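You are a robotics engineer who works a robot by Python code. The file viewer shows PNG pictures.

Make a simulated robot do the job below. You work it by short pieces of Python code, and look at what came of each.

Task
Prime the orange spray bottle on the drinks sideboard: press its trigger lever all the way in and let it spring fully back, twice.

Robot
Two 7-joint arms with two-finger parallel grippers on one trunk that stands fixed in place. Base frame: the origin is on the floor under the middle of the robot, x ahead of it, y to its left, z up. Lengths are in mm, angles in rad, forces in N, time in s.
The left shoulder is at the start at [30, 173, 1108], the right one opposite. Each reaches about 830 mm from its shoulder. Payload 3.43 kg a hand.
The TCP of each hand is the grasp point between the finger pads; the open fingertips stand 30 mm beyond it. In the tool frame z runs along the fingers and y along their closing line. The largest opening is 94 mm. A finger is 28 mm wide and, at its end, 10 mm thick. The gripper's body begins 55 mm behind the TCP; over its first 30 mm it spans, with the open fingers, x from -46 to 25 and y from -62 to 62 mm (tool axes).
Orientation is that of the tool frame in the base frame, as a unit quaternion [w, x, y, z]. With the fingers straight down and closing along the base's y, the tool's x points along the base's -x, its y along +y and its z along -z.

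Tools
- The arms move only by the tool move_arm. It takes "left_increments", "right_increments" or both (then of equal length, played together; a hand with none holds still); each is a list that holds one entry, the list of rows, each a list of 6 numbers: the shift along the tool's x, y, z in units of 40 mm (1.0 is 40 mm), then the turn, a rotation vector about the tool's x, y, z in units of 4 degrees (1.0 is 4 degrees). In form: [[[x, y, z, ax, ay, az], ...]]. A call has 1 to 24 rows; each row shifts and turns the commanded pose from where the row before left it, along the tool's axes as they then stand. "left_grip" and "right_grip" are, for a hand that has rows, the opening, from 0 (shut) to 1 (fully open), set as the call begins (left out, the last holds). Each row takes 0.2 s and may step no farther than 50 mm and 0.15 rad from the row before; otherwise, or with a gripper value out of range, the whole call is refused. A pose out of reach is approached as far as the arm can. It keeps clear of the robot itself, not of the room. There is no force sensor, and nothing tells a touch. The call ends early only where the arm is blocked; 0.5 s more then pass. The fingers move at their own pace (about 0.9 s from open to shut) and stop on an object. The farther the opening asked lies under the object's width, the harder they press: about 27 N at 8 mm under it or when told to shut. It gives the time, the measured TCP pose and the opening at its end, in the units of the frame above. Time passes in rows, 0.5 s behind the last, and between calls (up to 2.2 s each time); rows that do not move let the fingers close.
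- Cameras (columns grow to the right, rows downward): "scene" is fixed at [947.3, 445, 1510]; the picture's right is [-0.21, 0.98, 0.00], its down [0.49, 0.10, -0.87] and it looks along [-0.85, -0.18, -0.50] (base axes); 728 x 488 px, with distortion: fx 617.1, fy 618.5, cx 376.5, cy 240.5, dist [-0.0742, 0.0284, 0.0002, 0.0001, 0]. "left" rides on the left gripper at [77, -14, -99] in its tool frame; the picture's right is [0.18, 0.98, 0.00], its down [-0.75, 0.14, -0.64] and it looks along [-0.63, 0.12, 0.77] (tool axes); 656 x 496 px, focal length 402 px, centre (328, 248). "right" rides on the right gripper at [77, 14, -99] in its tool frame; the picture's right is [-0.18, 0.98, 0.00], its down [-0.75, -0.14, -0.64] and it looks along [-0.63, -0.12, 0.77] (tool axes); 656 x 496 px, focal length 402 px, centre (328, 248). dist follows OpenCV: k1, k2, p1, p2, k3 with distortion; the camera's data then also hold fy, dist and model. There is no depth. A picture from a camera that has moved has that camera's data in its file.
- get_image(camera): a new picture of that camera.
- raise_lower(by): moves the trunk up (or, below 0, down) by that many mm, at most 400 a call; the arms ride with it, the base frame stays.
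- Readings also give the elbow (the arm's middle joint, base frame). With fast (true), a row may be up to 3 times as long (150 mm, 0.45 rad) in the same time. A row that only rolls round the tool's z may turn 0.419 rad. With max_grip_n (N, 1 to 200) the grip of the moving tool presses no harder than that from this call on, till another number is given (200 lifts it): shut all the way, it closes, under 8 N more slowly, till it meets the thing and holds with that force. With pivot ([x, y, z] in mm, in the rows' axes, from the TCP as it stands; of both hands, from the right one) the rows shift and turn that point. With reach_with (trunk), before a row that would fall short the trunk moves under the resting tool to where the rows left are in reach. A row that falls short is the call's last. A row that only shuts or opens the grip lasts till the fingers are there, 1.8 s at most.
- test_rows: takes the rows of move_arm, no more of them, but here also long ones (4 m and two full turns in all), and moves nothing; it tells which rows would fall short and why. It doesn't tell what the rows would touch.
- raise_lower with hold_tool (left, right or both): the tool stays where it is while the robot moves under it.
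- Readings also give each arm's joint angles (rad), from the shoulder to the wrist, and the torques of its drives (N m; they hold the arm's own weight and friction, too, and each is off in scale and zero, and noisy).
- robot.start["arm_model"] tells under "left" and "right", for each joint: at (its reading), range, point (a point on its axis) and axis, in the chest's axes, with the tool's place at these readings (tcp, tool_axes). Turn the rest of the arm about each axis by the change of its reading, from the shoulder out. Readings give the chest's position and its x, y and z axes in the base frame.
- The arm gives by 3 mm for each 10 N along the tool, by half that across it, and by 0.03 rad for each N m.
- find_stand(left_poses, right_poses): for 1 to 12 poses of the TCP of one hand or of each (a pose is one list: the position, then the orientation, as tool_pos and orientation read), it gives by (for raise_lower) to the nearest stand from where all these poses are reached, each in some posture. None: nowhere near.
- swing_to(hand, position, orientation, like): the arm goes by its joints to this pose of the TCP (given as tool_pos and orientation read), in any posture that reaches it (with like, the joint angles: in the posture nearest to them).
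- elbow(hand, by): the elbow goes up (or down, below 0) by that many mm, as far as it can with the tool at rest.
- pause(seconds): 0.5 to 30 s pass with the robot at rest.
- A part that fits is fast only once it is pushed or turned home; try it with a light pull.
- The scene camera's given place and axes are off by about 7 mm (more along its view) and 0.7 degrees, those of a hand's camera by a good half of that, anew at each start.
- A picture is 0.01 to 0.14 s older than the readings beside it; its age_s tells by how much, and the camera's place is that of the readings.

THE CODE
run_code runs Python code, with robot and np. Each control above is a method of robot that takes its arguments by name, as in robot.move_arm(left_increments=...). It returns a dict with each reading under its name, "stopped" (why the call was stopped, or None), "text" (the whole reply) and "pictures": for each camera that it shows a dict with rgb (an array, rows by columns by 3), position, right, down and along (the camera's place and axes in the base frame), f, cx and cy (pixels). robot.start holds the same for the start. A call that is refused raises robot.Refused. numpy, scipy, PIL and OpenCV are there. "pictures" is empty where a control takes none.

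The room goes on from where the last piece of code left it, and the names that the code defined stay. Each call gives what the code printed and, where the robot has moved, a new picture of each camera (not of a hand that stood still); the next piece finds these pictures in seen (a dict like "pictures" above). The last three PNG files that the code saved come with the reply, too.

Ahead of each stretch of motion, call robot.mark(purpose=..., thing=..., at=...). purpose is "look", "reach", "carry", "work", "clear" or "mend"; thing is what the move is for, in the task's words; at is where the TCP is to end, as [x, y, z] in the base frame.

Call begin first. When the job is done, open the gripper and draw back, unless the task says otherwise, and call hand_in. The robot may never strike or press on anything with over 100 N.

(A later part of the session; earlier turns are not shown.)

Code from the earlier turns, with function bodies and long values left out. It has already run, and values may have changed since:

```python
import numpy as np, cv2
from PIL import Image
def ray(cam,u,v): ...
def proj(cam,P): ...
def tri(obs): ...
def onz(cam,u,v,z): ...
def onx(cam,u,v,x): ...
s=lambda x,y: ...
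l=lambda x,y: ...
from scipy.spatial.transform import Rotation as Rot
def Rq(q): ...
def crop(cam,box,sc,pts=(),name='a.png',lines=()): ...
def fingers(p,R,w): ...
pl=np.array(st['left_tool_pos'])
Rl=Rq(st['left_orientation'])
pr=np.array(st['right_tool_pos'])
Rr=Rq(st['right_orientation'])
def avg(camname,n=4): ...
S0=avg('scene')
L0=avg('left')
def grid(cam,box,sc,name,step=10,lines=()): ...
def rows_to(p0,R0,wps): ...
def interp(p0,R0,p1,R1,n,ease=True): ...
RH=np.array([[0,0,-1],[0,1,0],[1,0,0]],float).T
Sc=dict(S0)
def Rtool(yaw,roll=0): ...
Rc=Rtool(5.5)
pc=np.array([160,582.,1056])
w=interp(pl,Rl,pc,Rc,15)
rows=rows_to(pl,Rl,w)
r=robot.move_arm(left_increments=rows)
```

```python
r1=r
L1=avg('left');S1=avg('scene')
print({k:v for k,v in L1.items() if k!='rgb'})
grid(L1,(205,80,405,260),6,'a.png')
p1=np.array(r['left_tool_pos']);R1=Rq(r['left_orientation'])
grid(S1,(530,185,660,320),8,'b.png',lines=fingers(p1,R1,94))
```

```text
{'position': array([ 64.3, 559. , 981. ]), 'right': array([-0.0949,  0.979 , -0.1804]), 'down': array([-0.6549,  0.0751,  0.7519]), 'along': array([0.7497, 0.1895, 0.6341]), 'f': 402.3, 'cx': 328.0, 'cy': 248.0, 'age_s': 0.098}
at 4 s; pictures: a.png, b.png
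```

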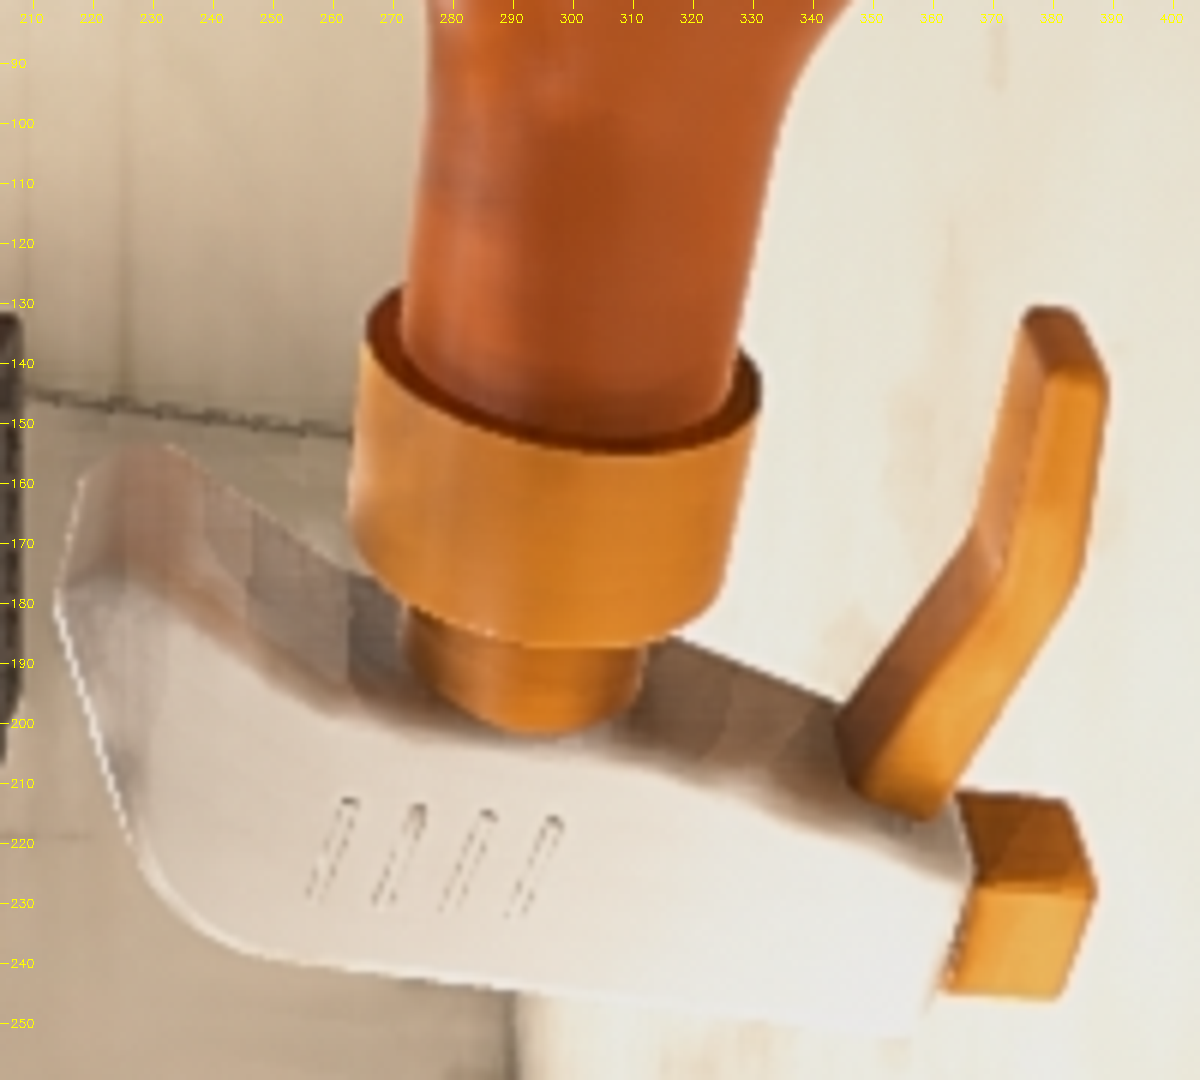

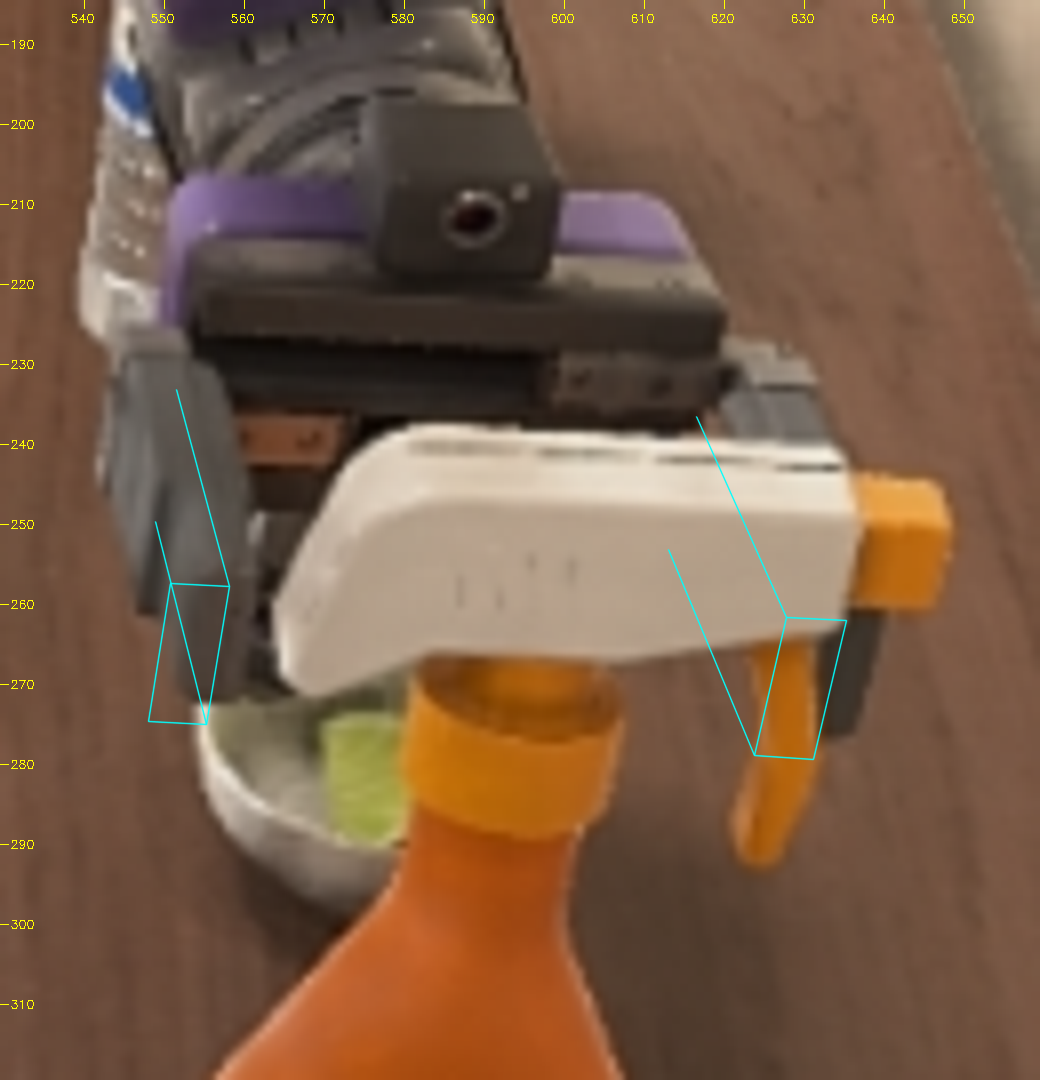

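```python
from scipy.optimize import least_squares
def adj(cam,d):
    c=dict(cam);A=np.array([cam['right'],cam['down'],cam['along']]).T
    c['position']=cam['position']+A@d[:3];B=A@Rot.from_rotvec(np.radians(d[3:])).as_matrix()
    c['right'],c['down'],c['along']=B.T;return c
cv=lambda x0,y0,sc:(lambda pts:[np.array([x0+x/sc-.5,y0+y/sc-.5]) for x,y in pts])
fL1=cv(205,80,6);fL0=cv(305,235,8);fS=cv(555,230,12)
circ=[('L1',0,fL1([(401,286),(375,305),(366,330),(380,365),(420,400),(480,430),(560,450),(630,456),(700,447),(748,420),(762,385),(755,362),(740,345)])),
('L1',1,fL1([(349,510),(360,555),(400,598),(470,632),(560,647),(640,643),(690,626),(720,592)])),
('L0',0,fL0([(378,405),(400,360),(450,315),(520,280),(600,266),(680,272),(750,305),(790,355)])),
('L0',1,fL0([(410,540),(460,490),(540,455),(620,441),(700,450),(780,485),(820,530),(832,570),(815,620)])),
('S',1,fS([(322,480),(345,520),(400,552),(470,571),(540,575),(600,560),(632,530),(630,490)])),
('S',0,fS([(303,610),(320,660),(380,695),(460,715),(530,715),(580,698),(612,660)]))]
# profile points (name, side, cam, pixel); side -1 = toward the robot's hand
pp=[('tf',-1,'L1',fL1([(1108,372)])),('tb',-1,'L1',fL1([(1050,365)])),('tf',1,'L1',fL1([(1075,310)])),('tb',1,'L1',fL1([(1026,308)])),
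('kf',-1,'L1',fL1([(1083,565)])),('kb',-1,'L1',fL1([(1005,580)])),('kb',1,'L1',fL1([(975,525)])),
('tf',-1,'L0',fL0([(1112,368)])),('tb',-1,'L0',fL0([(1055,360)])),('tb',1,'L0',fL0([(1003,465)])),('kf',-1,'L0',fL0([(1208,595)])),('kb',-1,'L0',fL0([(1117,570)])),
('tf',1,'S',fS([(868,757)])),('tb',1,'S',fS([(815,760)])),('kf',1,'S',fS([(930,595)])),('kb',1,'S',fS([(842,600)])),
('nb',-1,'L1',fL1([(1097,888)])),('nb',1,'L1',fL1([(1066,799)])),('nt',-1,'L1',fL1([(1060,997)])),('nb',1,'S',fS([(1106,375)])),('nt',1,'S',fS([(1129,250)])),('nt',-1,'S',fS([(1108,180)]))]
names=['tf','tb','kf','kb','nb','nt'];init=dict(tf=(45,1052),tb=(40,1052),kf=(47,1072),kb=(41,1072),nb=(60,1105),nt=(60,1118))
fing=[(pl,Rl,(-14,-51,30),cv(500,130,8)([(150,700)])[0]),(pl,Rl,(-14,51,30),cv(500,130,8)([(772,759)])[0]),
(p1,R1,(14,-51,30),cv(530,185,8)([(213,700)])[0]),(p1,R1,(14,51,30),cv(530,185,8)([(828,737)])[0]),
(pr,Rr,(-14,-51,30),cv(55,190,7)([(272,700)])[0]),(pr,Rr,(-14,51,30),cv(55,190,7)([(875,783)])[0])]
def BP(x,a,s,z):
    yw=np.radians(x[14]);return np.array([x[12]-a*np.sin(yw)+s*np.cos(yw),x[13]+a*np.cos(yw)+s*np.sin(yw),z])
def res(x):
    C={'L0':adj(L0,x[:6]),'L1':adj(L1,x[:6]),'S':adj(S0,x[6:12])};o=[]
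    o+=list(x[:3]/[2,2,3])+list(x[3:6]/.3)+list(x[6:9]/[4,4,7])+list(x[9:12]/.5)
    th=np.linspace(0,2*np.pi,73)
    for c,k,pts in circ:
        E=np.array([proj(C[c],[x[12]+x[15]*np.cos(t),x[13]+x[15]*np.sin(t),x[16+k]]) for t in th])
        for p in pts:
            a,b=E[:-1],E[1:];d=b-a;t=np.clip(((p-a)*d).sum(1)/(d*d).sum(1),0,1);q=a+t[:,None]*d
            i=np.argmin(np.linalg.norm(q-p,axis=1));o.append((d[i,0]*(p-q[i])[1]-d[i,1]*(p-q[i])[0])/np.linalg.norm(d[i])/1.0)
    for n,sd,c,p in pp:
        i=names.index(n);hw=x[19] if n[0]=='n' else x[18]
        o+=list((proj(C[c],BP(x,x[20+2*i],sd*hw,x[21+2*i]))-p[0])/1.2)
    for p,R,t,u in fing: o+=list((proj(C['S'],p+R@np.array(t))-u)/1.0)
    for t,u in[((14,-47,30),(207.5,132)),((14,47,30),(459.5,177.5))]: o+=list((proj(C['L1'],p1+R1@np.array(t))-u)/6)
    # head's top edge, level
    a,b=onz(C['S'],583,237.3,1120),onz(C['S'],633,239.9,1120);o.append((-np.degrees(np.arctan2(*(b-a)[[0,1]]))-x[14])/2)
    return np.array(o)
x0=np.r_[np.zeros(12),238,575,5,16.5,1060,1077,6,7,np.array([init[n] for n in names]).ravel()]
sol=least_squares(res,x0);X=sol.x;sd=np.sqrt(np.diag(np.linalg.inv(sol.jac.T@sol.jac)))
np.set_printoptions(precision=2,suppress=True,linewidth=150)
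print(sol.cost,len(sol.fun));print('hand',X[:6],'scene',X[6:12]);print('bottle',X[12:20],sd[12:20])
for i,n in enumerate(names):print(n,X[20+2*i:22+2*i])
print(sol.fun[-17:])
def onplane(cam,u,v,s):
    o,d=ray(cam,u,v);yw=np.radians(X[14]);n=np.array([np.cos(yw),np.sin(yw),0]);b=np.array([X[12],X[13],0])
    P=o+d*(s-(o-b)@n)/(d@n);return np.array([(P-b)@np.array([-np.sin(yw),np.cos(yw),0]),P[2]])
C1=adj(L1,X[:6])
for n,p,s_ in[('tail low',(150,578),-11),('tail low far',(150,445),11),('tail back',(57,605),-10),('under',(340,715),-12),('trig top f',(945,812),-6),('trig top b',(865,795),-6),('head front bot',(972,885),-10),('neck back',(428,100),0),('neck back2',(403,300),0),('neck front',(785,110),0),('cone',(850,2),0)]:
    print(n,onplane(C1,*fL1([p])[0],s_))
```

```text
36.696544549996425 126
hand [ -1.32   0.01 -12.55  -0.23   0.17  -0.38] scene [-1.78  0.58 -0.62 -0.18 -0.34  0.16]
bottle [ 240.42  575.18   -0.22   16.49 1061.99 1079.95    5.17    7.09] [0.56 0.72 0.58 0.19 0.78 0.84 0.35 0.68]
tf [  43.5  1054.42]
tb [  38.64 1054.58]
kf [  47.24 1074.36]
kb [  39.73 1075.35]
nb [  57.64 1106.17]
nt [  57.88 1120.6 ]
[ 1.34  0.54 -1.67  0.44  1.3   0.01 -0.98 -0.59  0.45  0.08 -1.13 -0.06  0.63  0.56 -0.76  0.18  2.93]
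tail low [ -31.9  1080.93]
tail low far [ -33.75 1080.99]
tail back [ -39.31 1085.08]
under [ -15.7  1091.72]
trig top f [  40.97 1099.84]
trig top b [  32.98 1098.81]
head front bot [  44.26 1105.06]
neck back [ -13.32 1042.93]
neck back2 [ -13.62 1059.27]
neck front [  13.92 1039.52]
cone [  17.17 1030.76]
at 4 s; pictures: none, as the robot has not moved
```

```python
C0=adj(L0,X[:6]);CS=adj(S0,X[6:12])
def line3d(obs):
    N=[]
    for c,a,b in obs:
        n=np.cross(ray(c,*a)[1],ray(c,*b)[1]);N.append(n/np.linalg.norm(n))
    d=np.linalg.svd(np.array(N))[2][-1];d*=np.sign(d[1]);return np.degrees([-np.arctan2(d[0],d[1]),np.arcsin(d[2])])
def yawlevel(c,a,b):
    n=np.cross(ray(c,*a)[1],ray(c,*b)[1]);d=np.cross(n,[0,0,1]);d*=np.sign(d[1]);return -np.degrees(np.arctan2(d[0],d[1]))
print('grooves',yawlevel(C1,*fL1([(352,799),(557,818)])),yawlevel(C1,*fL1([(313,898),(512,918)])))
print('top L1',yawlevel(C1,*fL1([(300,963),(520,991)])))
print('nozzle L1',yawlevel(C1,*fL1([(975,883),(1095,888)])),yawlevel(C1,*fL1([(945,990),(1058,997)])))
print('label L0',yawlevel(C0,*cv(290,120,5)([(235,272),(595,340)])), 'label S',yawlevel(CS,*cv(520,215,6)([(218,822),(510,857)])),yawlevel(CS,*cv(520,215,6)([(194,965),(478,998)])))
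for p in [(260,955),(520,991),(930,1033)]: print(onplane(C1,*fL1([p])[0],-10))
def model():
    th=np.linspace(0,2*np.pi,37);L=[[[X[12]+X[15]*np.cos(t),X[13]+X[15]*np.sin(t),X[16+k]] for t in th] for k in(0,1)]
    g=lambda n:X[20+2*names.index(n):22+2*names.index(n)]
    for s_ in(-X[18],X[18]):
        L.append([BP(X,a,s_,z) for a,z in[(41,1100),g('kf'),g('tf'),g('tb'),g('kb'),(33,1099)]])
    return L
im=L1['rgb'].astype(float);Lg=dict(C1);Lg['rgb']=np.clip((im-150)*2.4,0,255).astype(np.uint8)
grid(Lg,(205,140,405,270),6,'a.png')
grid(C0,(300,125,475,335),5,'b.png',lines=model())
grid(C1,(170,60,500,270),4,'c.png',lines=model()+fingers(p1,R1,94))
```

```text
grooves -0.40272745299339024 1.088238287224174
top L1 3.9063924520799067
nozzle L1 -4.764930136482173 -2.0394853076537465
label L0 -1.0623894079832268 label S 0.4559189869256018 1.2304035318452615
[ -20.78 1120.76]
[   3.76 1122.6 ]
[  44.76 1123.78]
at 4 s; pictures: a.png, b.png, c.png
```

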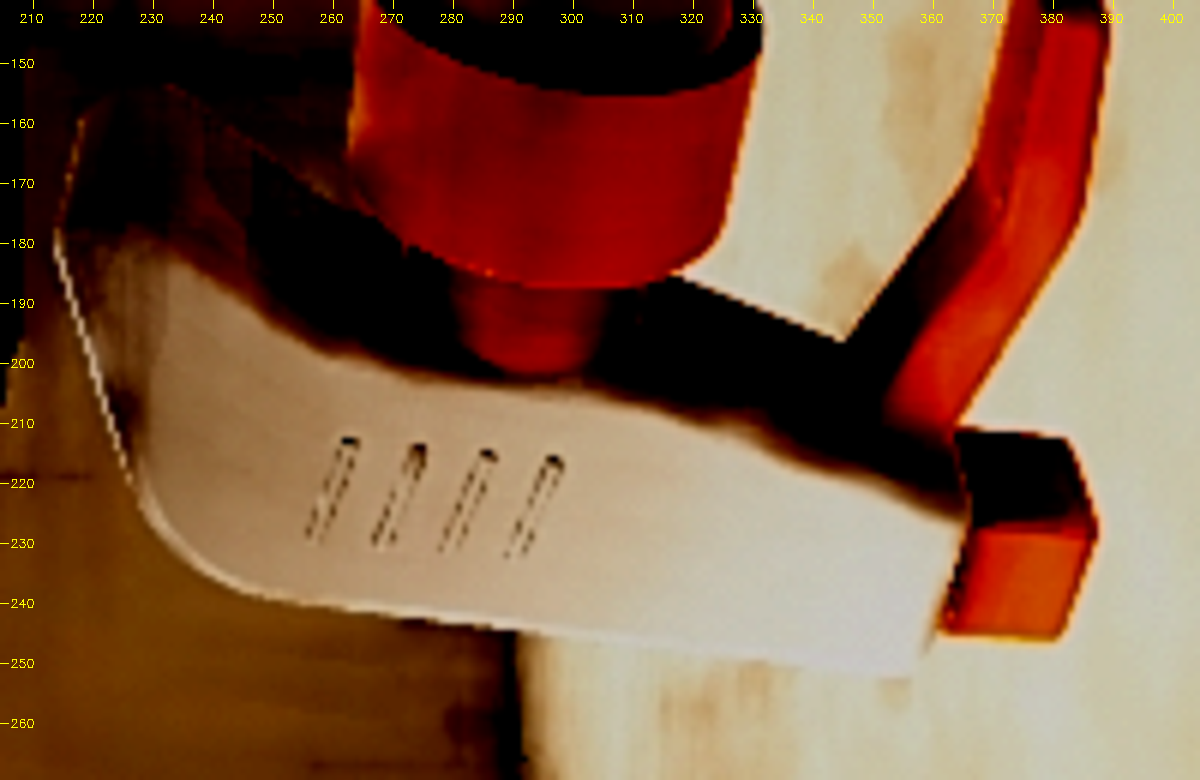

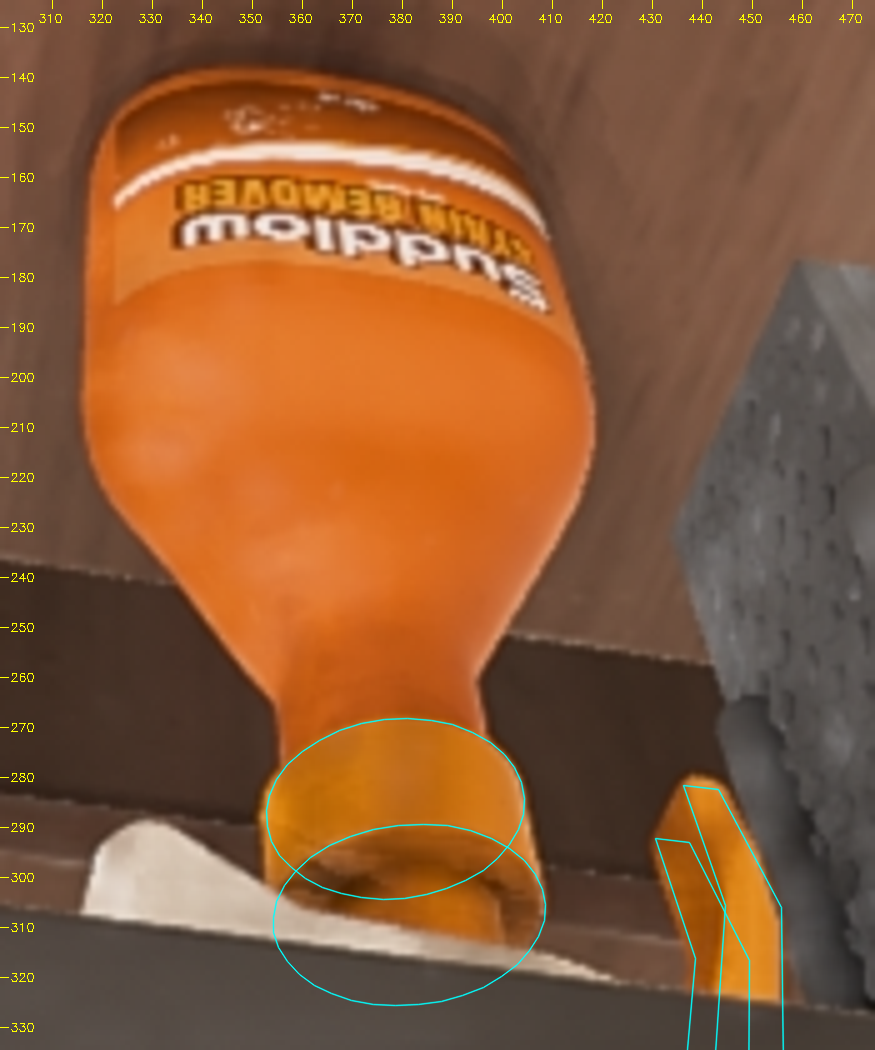

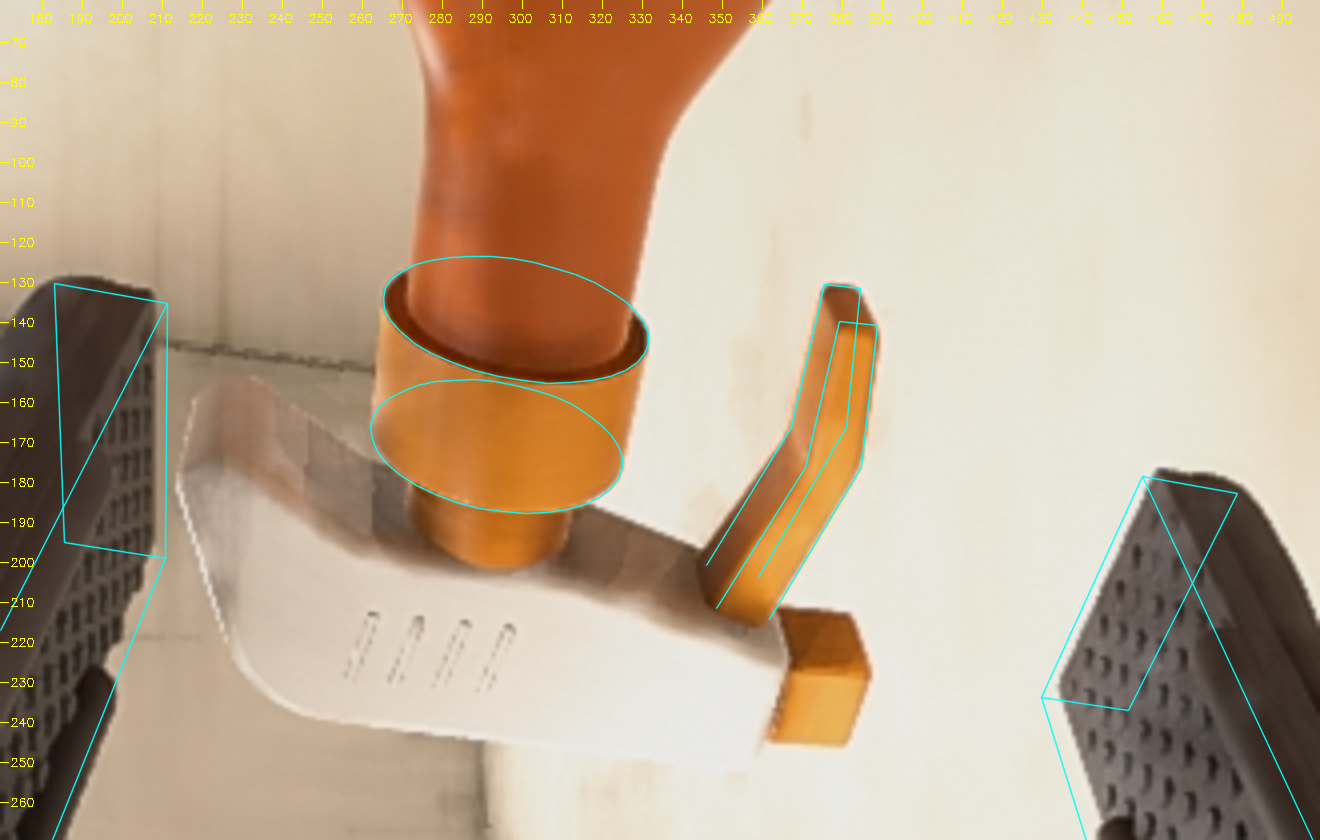

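```python
Rn=Rtool(0,5);pn=np.array([238.,589.3,1053.5])
print(Rn)
rv=Rot.from_matrix(Rc.T@Rn).as_rotvec();w=[]
for tx,to in zip([.08,.22,.42,.62,.8,.93,1],[.3,.7,1,1,1,1,1]):
    p=pc+(pn-pc)*np.array([tx,to,to]);w.append((p,Rc@Rot.from_rotvec(rv*to).as_matrix()))
rows=rows_to(pc,Rc,w)
t=robot.test_rows(left_increments=rows)['text'];print(t)
if 'every row' in t:
    robot.mark(purpose='reach',thing='trigger lever of the orange spray bottle',at=pn.tolist())
    r=robot.move_arm(left_increments=rows,left_grip=76/94);print(r['text']);pc,Rc=pn,Rn
    r2=r;p2=np.array(r['left_tool_pos']);R2=Rq(r['left_orientation'])
    L2=avg('left');S2=avg('scene')
    grid(adj(L2,X[:6]),(170,150,500,350),4,'a.png',lines=model()+fingers(p2,R2,r['left_gripper_width']))
    grid(adj(S2,X[6:12]),(540,215,670,325),9,'b.png')
```

```text
[[ 0.    0.    1.  ]
 [-0.09  1.    0.  ]
 [-1.   -0.09  0.  ]]
every row is in reach
clock: 5.2
left_tool_pos: [237.0, 588.4, 1054.5]
left_orientation: [0.708, -0.031, 0.705, -0.029]
left_gripper_width: 76.2
left_joint angles: [1.246, 0.482, -0.4, 1.897, 1.681, 1.724, -2.606]
left_joint torques: [-0.16, -21.17, 1.36, -5.13, 0.83, 1.23, 0.18]
left_elbow: [73.3, 428.0, 1301.2]
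right_tool_pos: [467.1, 76.1, 1164.4]
right_orientation: [0.0, 0.0, 1.0, 0.0]
right_gripper_width: 94.2
right_joint angles: [-0.67, 0.766, -0.061, 1.087, -0.241, 1.501, 0.665]
right_joint torques: [-3.87, -12.5, 0.93, -5.71, 0.1, -0.05, -0.33]
right_elbow: [223.4, -100.6, 1355.9]
left joints allow a turn about the tool's z of: [0.349, -5.585]
trunk travel left (down, up): [-225.0, 185.0]
chest position: [0.2, 0.1, 1107.9]
chest axes: [[1.0, 0.0, -0.0001], [0.0, 1.0, 0.0], [0.0001, 0.0, 1.0]]
at 5 s; pictures: scene, left, a.png, b.png
```

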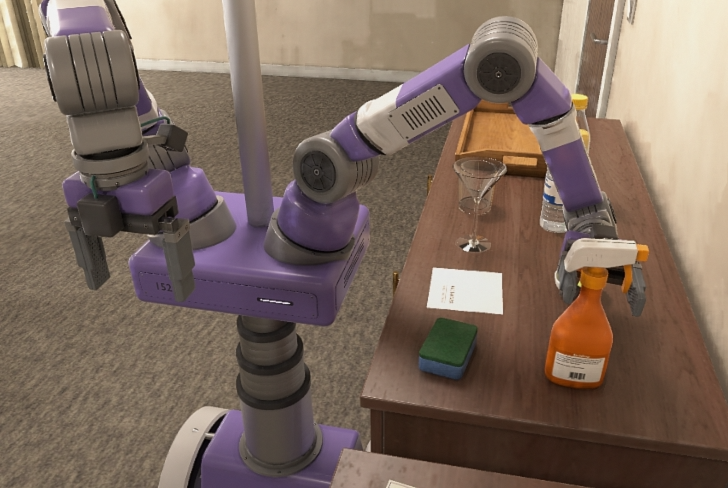

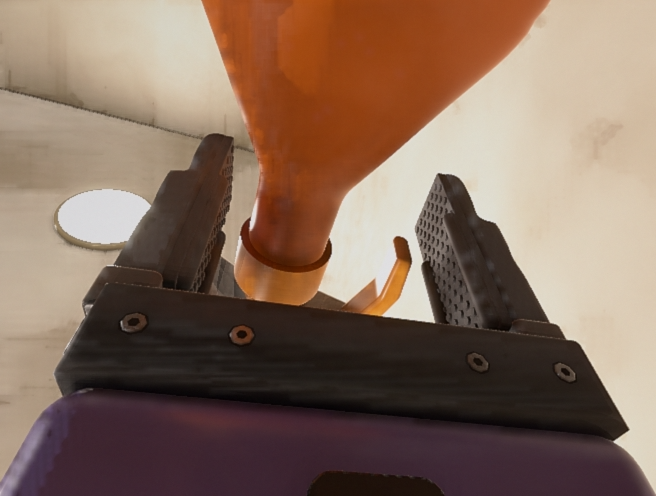

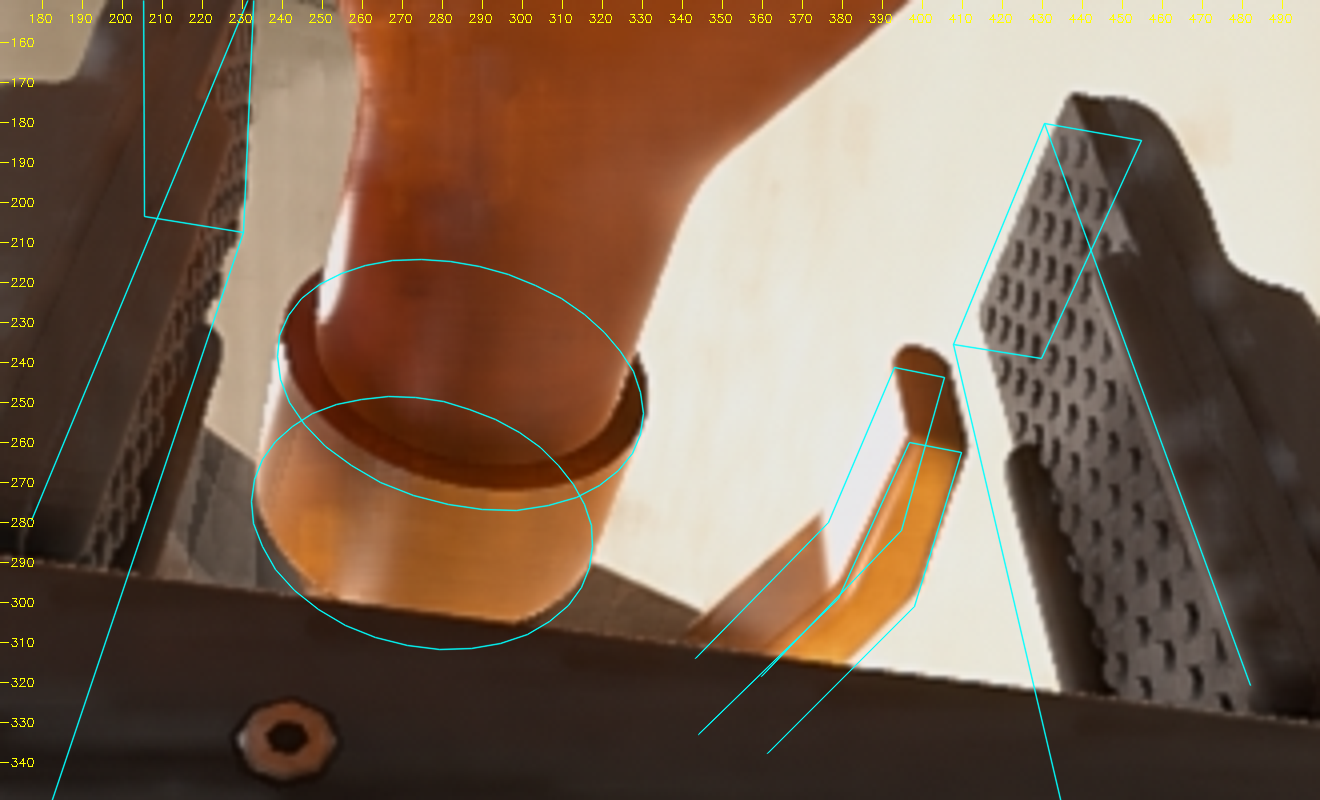

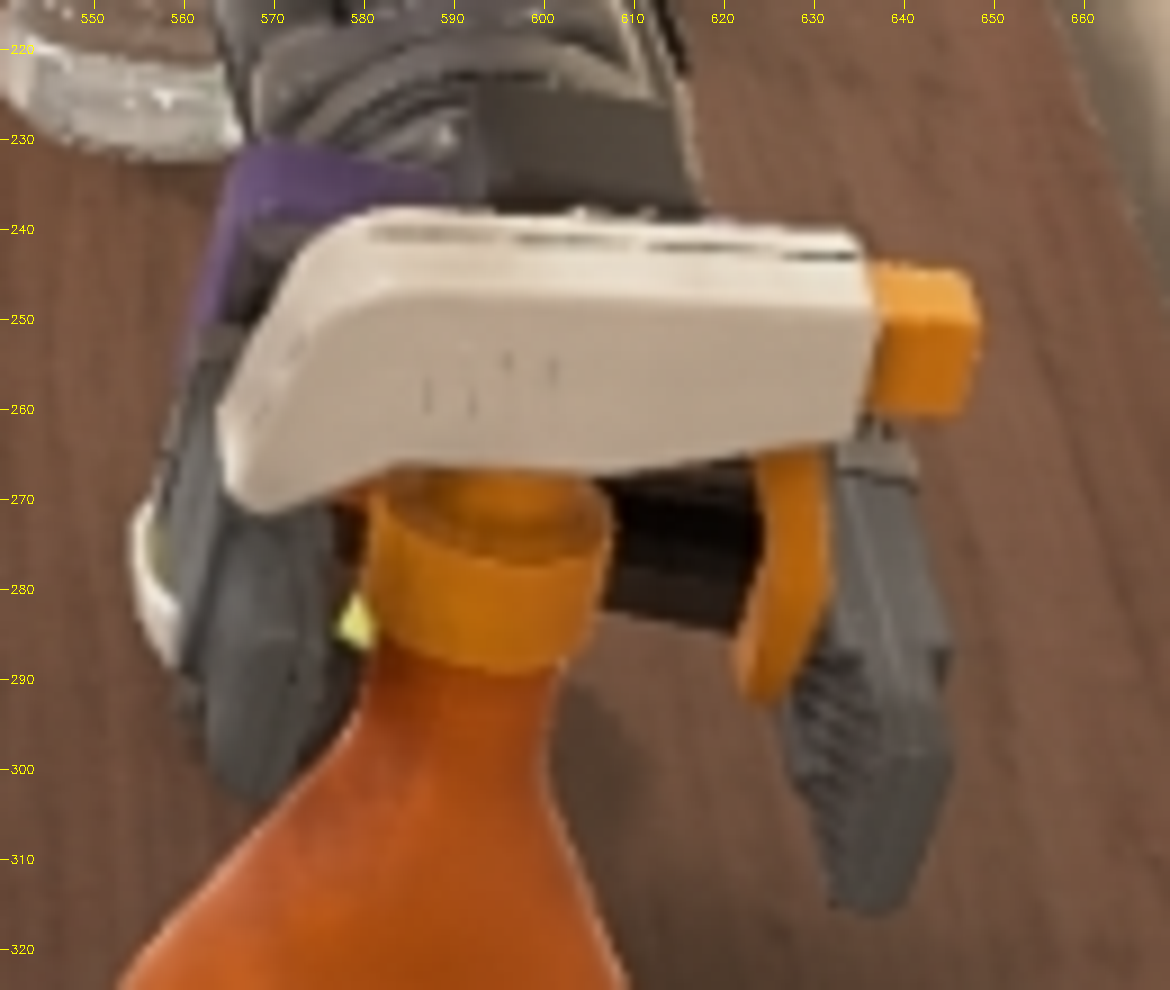

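```python
def shift(dys,grip):
    global pc
    w=[];p=pc.copy()
    for d in dys:
        p=p+np.array([0,d,0]);w.append((p,Rc))
    r=robot.move_arm(left_increments=rows_to(pc,Rc,w),left_grip=grip);pc=p
    print({k:r[k] for k in('clock','stopped','left_tool_pos','left_orientation','left_gripper_width','left_joint torques')});return r
def look():
    L=avg('left');S=avg('scene')
    grid(adj(L,X[:6]),(170,150,500,350),4,'a.png')
    grid(adj(S,X[6:12]),(530,225,670,400),6,'b.png',lines=model())
    return L,S
robot.mark(purpose='work',thing='trigger lever of the orange spray bottle: first press',at=(pc+[0,-6.5,0]).tolist())
r3=shift([0,-1.5,-3.5,-1.5,0,0],0.28)
L3,S3=look()
```

```text
{'clock': 7.4, 'stopped': None, 'left_tool_pos': [237.3, 583.8, 1052.6], 'left_orientation': [0.706, -0.03, 0.707, -0.029], 'left_gripper_width': 50.9, 'left_joint torques': [-0.69, -22.38, 1.73, -5.85, 1.18, 2.31, 0.15]}
at 7 s; pictures: scene, left, a.png, b.png
```

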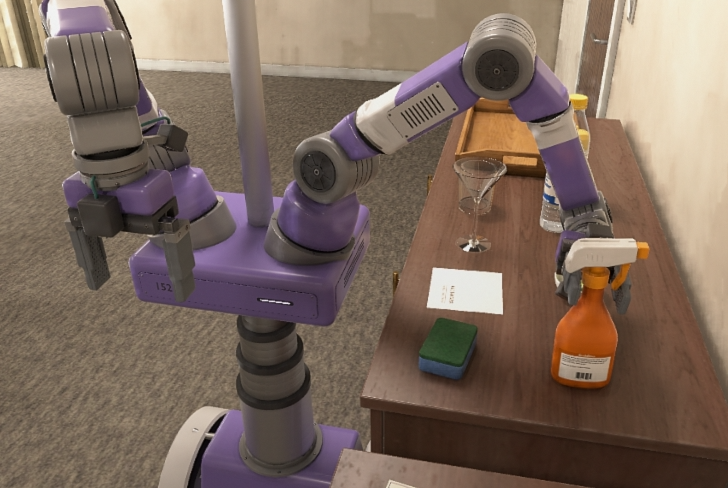

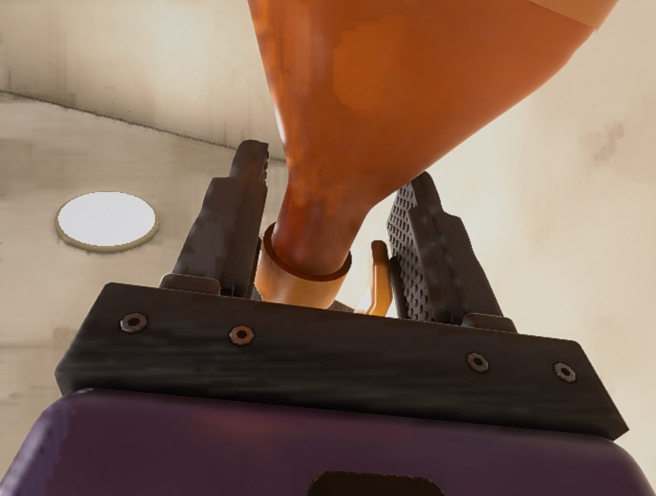

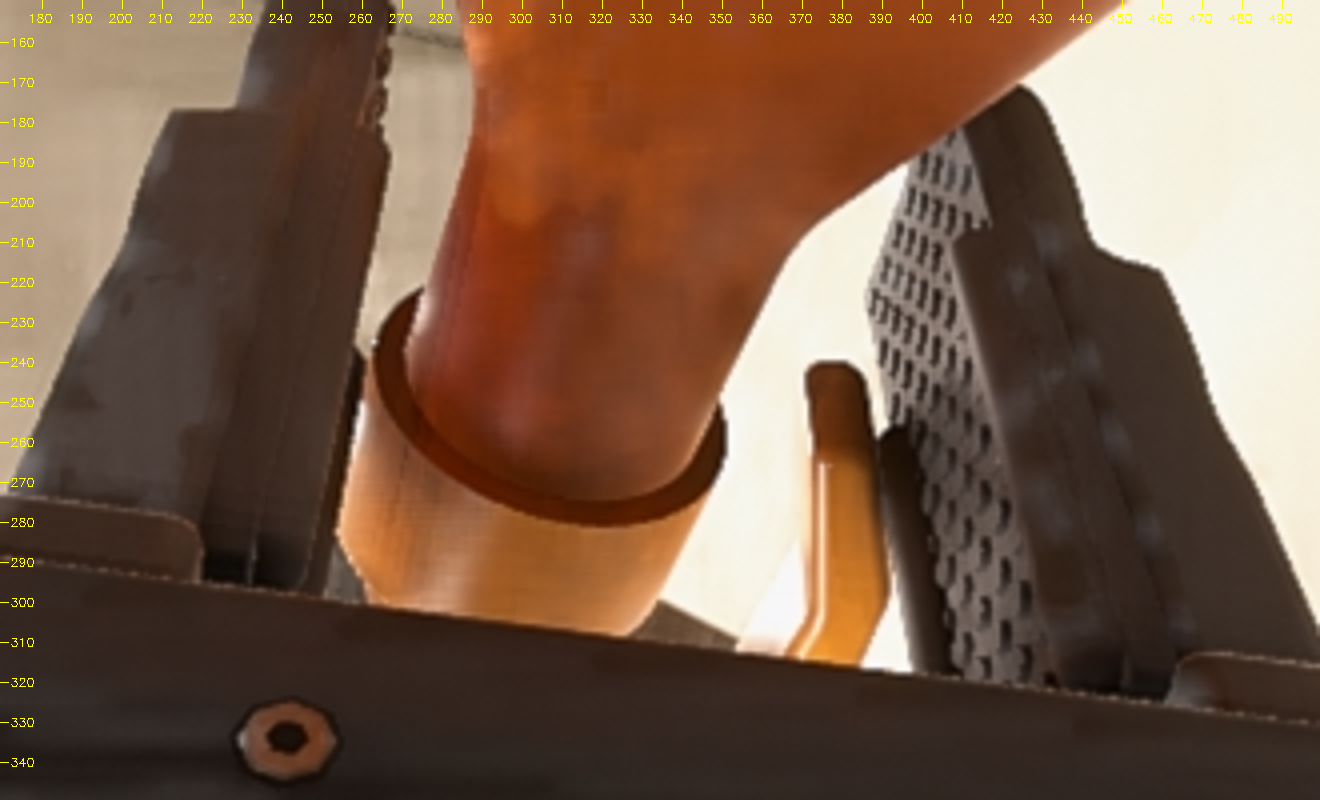

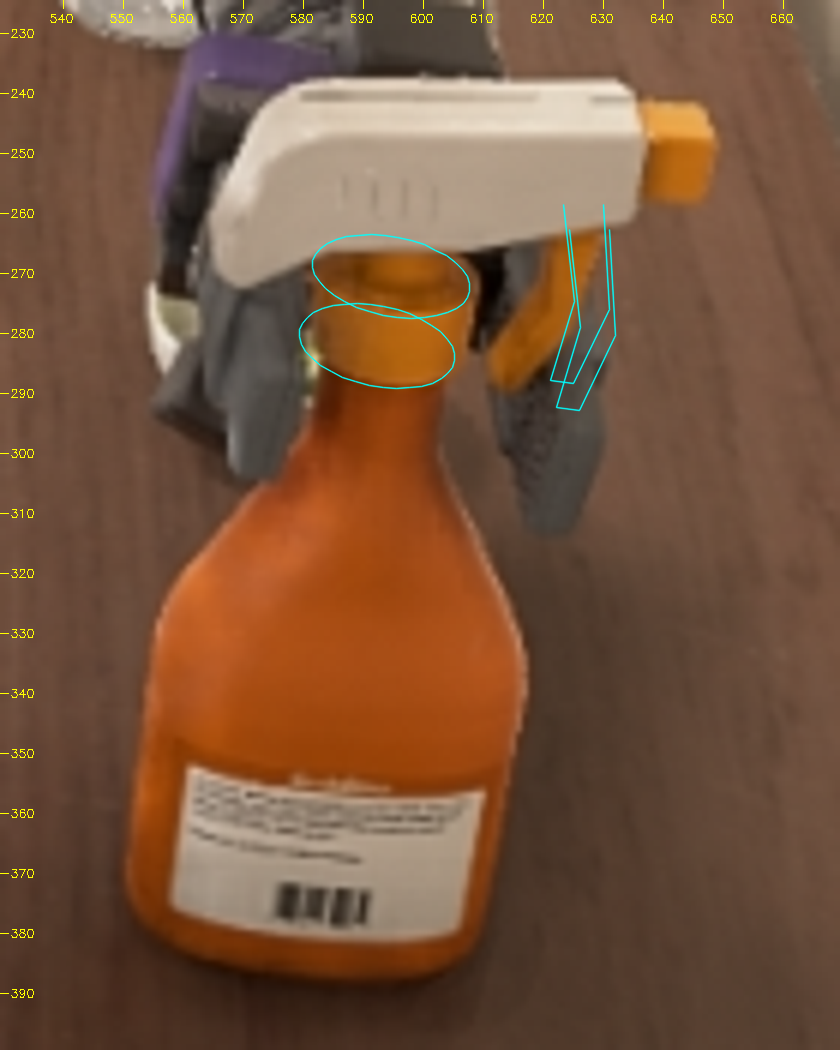

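```python
a=crop(L2,(225,200,425,320),6,name=None);b=crop(L3,(225,200,425,320),6,name=None)
Image.fromarray(np.vstack([a,b])).save('a.png')
grid(S3,(555,230,660,320),12,'b.png')
rr=robot.get_image(camera='left');print({k:rr[k] for k in rr if k.startswith('left') or k=='clock'})
```

```text
{}
at 7 s; pictures: a.png, b.png
```

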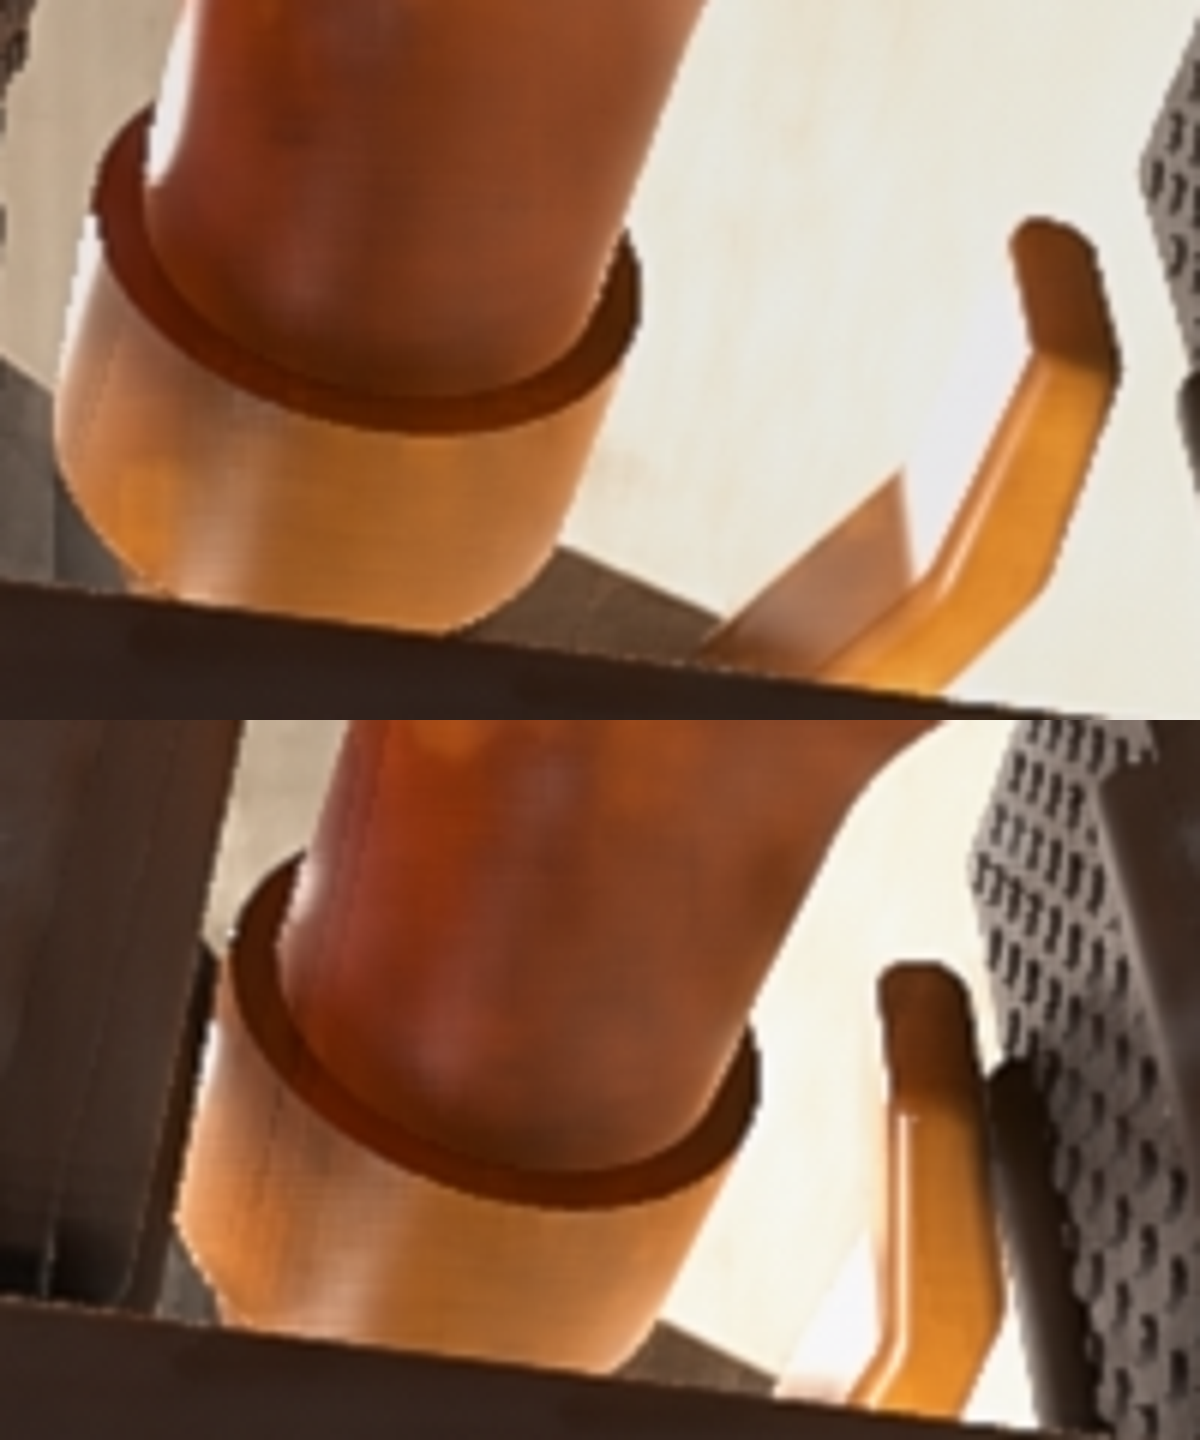

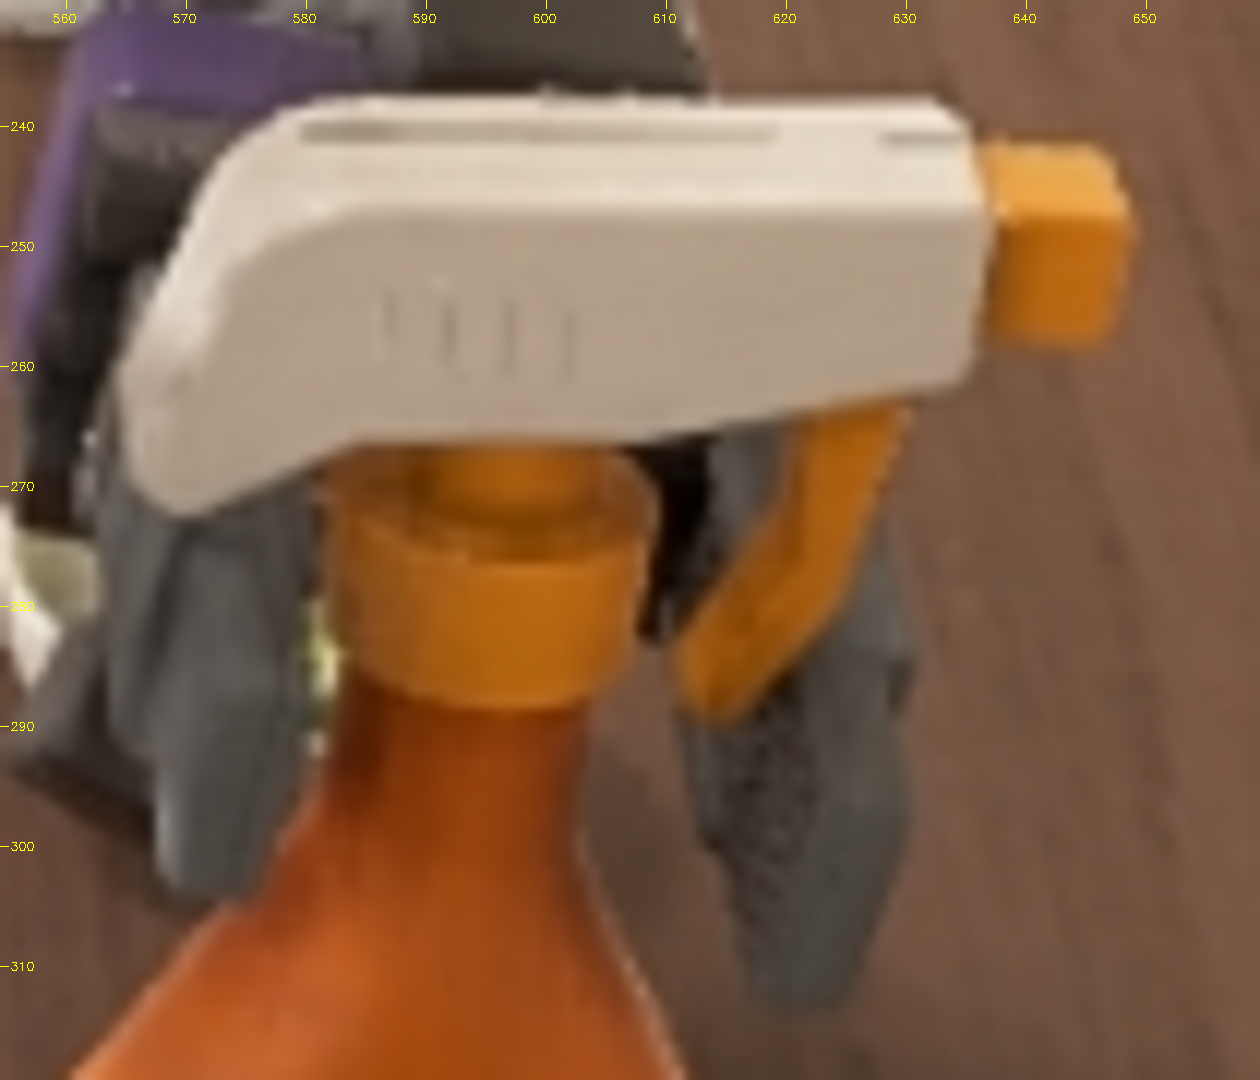

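```python
f2=cv(225,200,6)
def ang(L,a,b,s_):
    C=adj(L,X[:6]);A,B=[onplane(C,*p,s_) for p in f2([a,b])];d=B-A;return np.degrees(np.arctan2(d[0],d[1])).round(1),A,B
print('rest lever',ang(L2,(1036,355),(925,590),-5),'neck',ang(L2,(625,225),(700,10),0),ang(L2,(640,315),(558,540),0))
print('pressed lever',ang(L3,(893,385),(885,625),-5),'neck',ang(L3,(750,295),(850,90),0),ang(L3,(757,400),(655,600),0))
robot.mark(purpose='work',thing='trigger lever of the orange spray bottle: let it spring back',at=pc.tolist())
r4=robot.move_arm(left_increments=[[[0]*6,[0]*6]],max_grip_n=18)
print(r4['text'])
L4=avg('left');S4=avg('scene')
a=crop(L3,(225,200,425,320),6,name=None);b=crop(L4,(225,200,425,320),6,name=None)
Image.fromarray(np.vstack([a,b])).save('a.png')
```

```text
rest lever (np.float64(2.3), array([  38.65, 1054.09]), array([  39.47, 1074.85])) neck (np.float64(-179.4), array([  13.95, 1055.11]), array([  13.78, 1039.52])) (np.float64(0.6), array([  16.72, 1061.58]), array([  16.95, 1081.87]))
pressed lever (np.float64(18.7), array([  26.57, 1057.88]), array([  33.3 , 1077.77])) neck (np.float64(177.3), array([  17.85, 1057.53]), array([  18.6 , 1041.75])) (np.float64(-2.8), array([  20.89, 1065.55]), array([  19.97, 1084.74]))
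clock: 8.1
left_tool_pos: [238.2, 583.7, 1052.7]
left_orientation: [0.706, -0.031, 0.707, -0.029]
left_gripper_width: 50.9
left_joint angles: [1.239, 0.464, -0.403, 1.93, 1.674, 1.716, -2.621]
left_joint torques: [-0.53, -22.92, 1.82, -6.2, 1.27, 2.48, 0.15]
left_elbow: [73.1, 426.3, 1303.7]
right_tool_pos: [467.2, 76.4, 1164.4]
right_orientation: [0.0, 0.0, 1.0, 0.0]
right_gripper_width: 94.2
right_joint angles: [-0.67, 0.766, -0.061, 1.087, -0.241, 1.501, 0.665]
right_joint torques: [-3.73, -12.56, 0.94, -5.75, 0.1, -0.04, -0.33]
right_elbow: [223.4, -100.6, 1355.9]
left joints allow a turn about the tool's z of: [0.349, -5.585]
trunk travel left (down, up): [-225.0, 185.0]
chest position: [0.2, 0.4, 1107.9]
chest axes: [[1.0, 0.0, -0.0001], [0.0, 1.0, -0.0004], [0.0001, 0.0004, 1.0]]
at 8 s; pictures: scene, a.png
```

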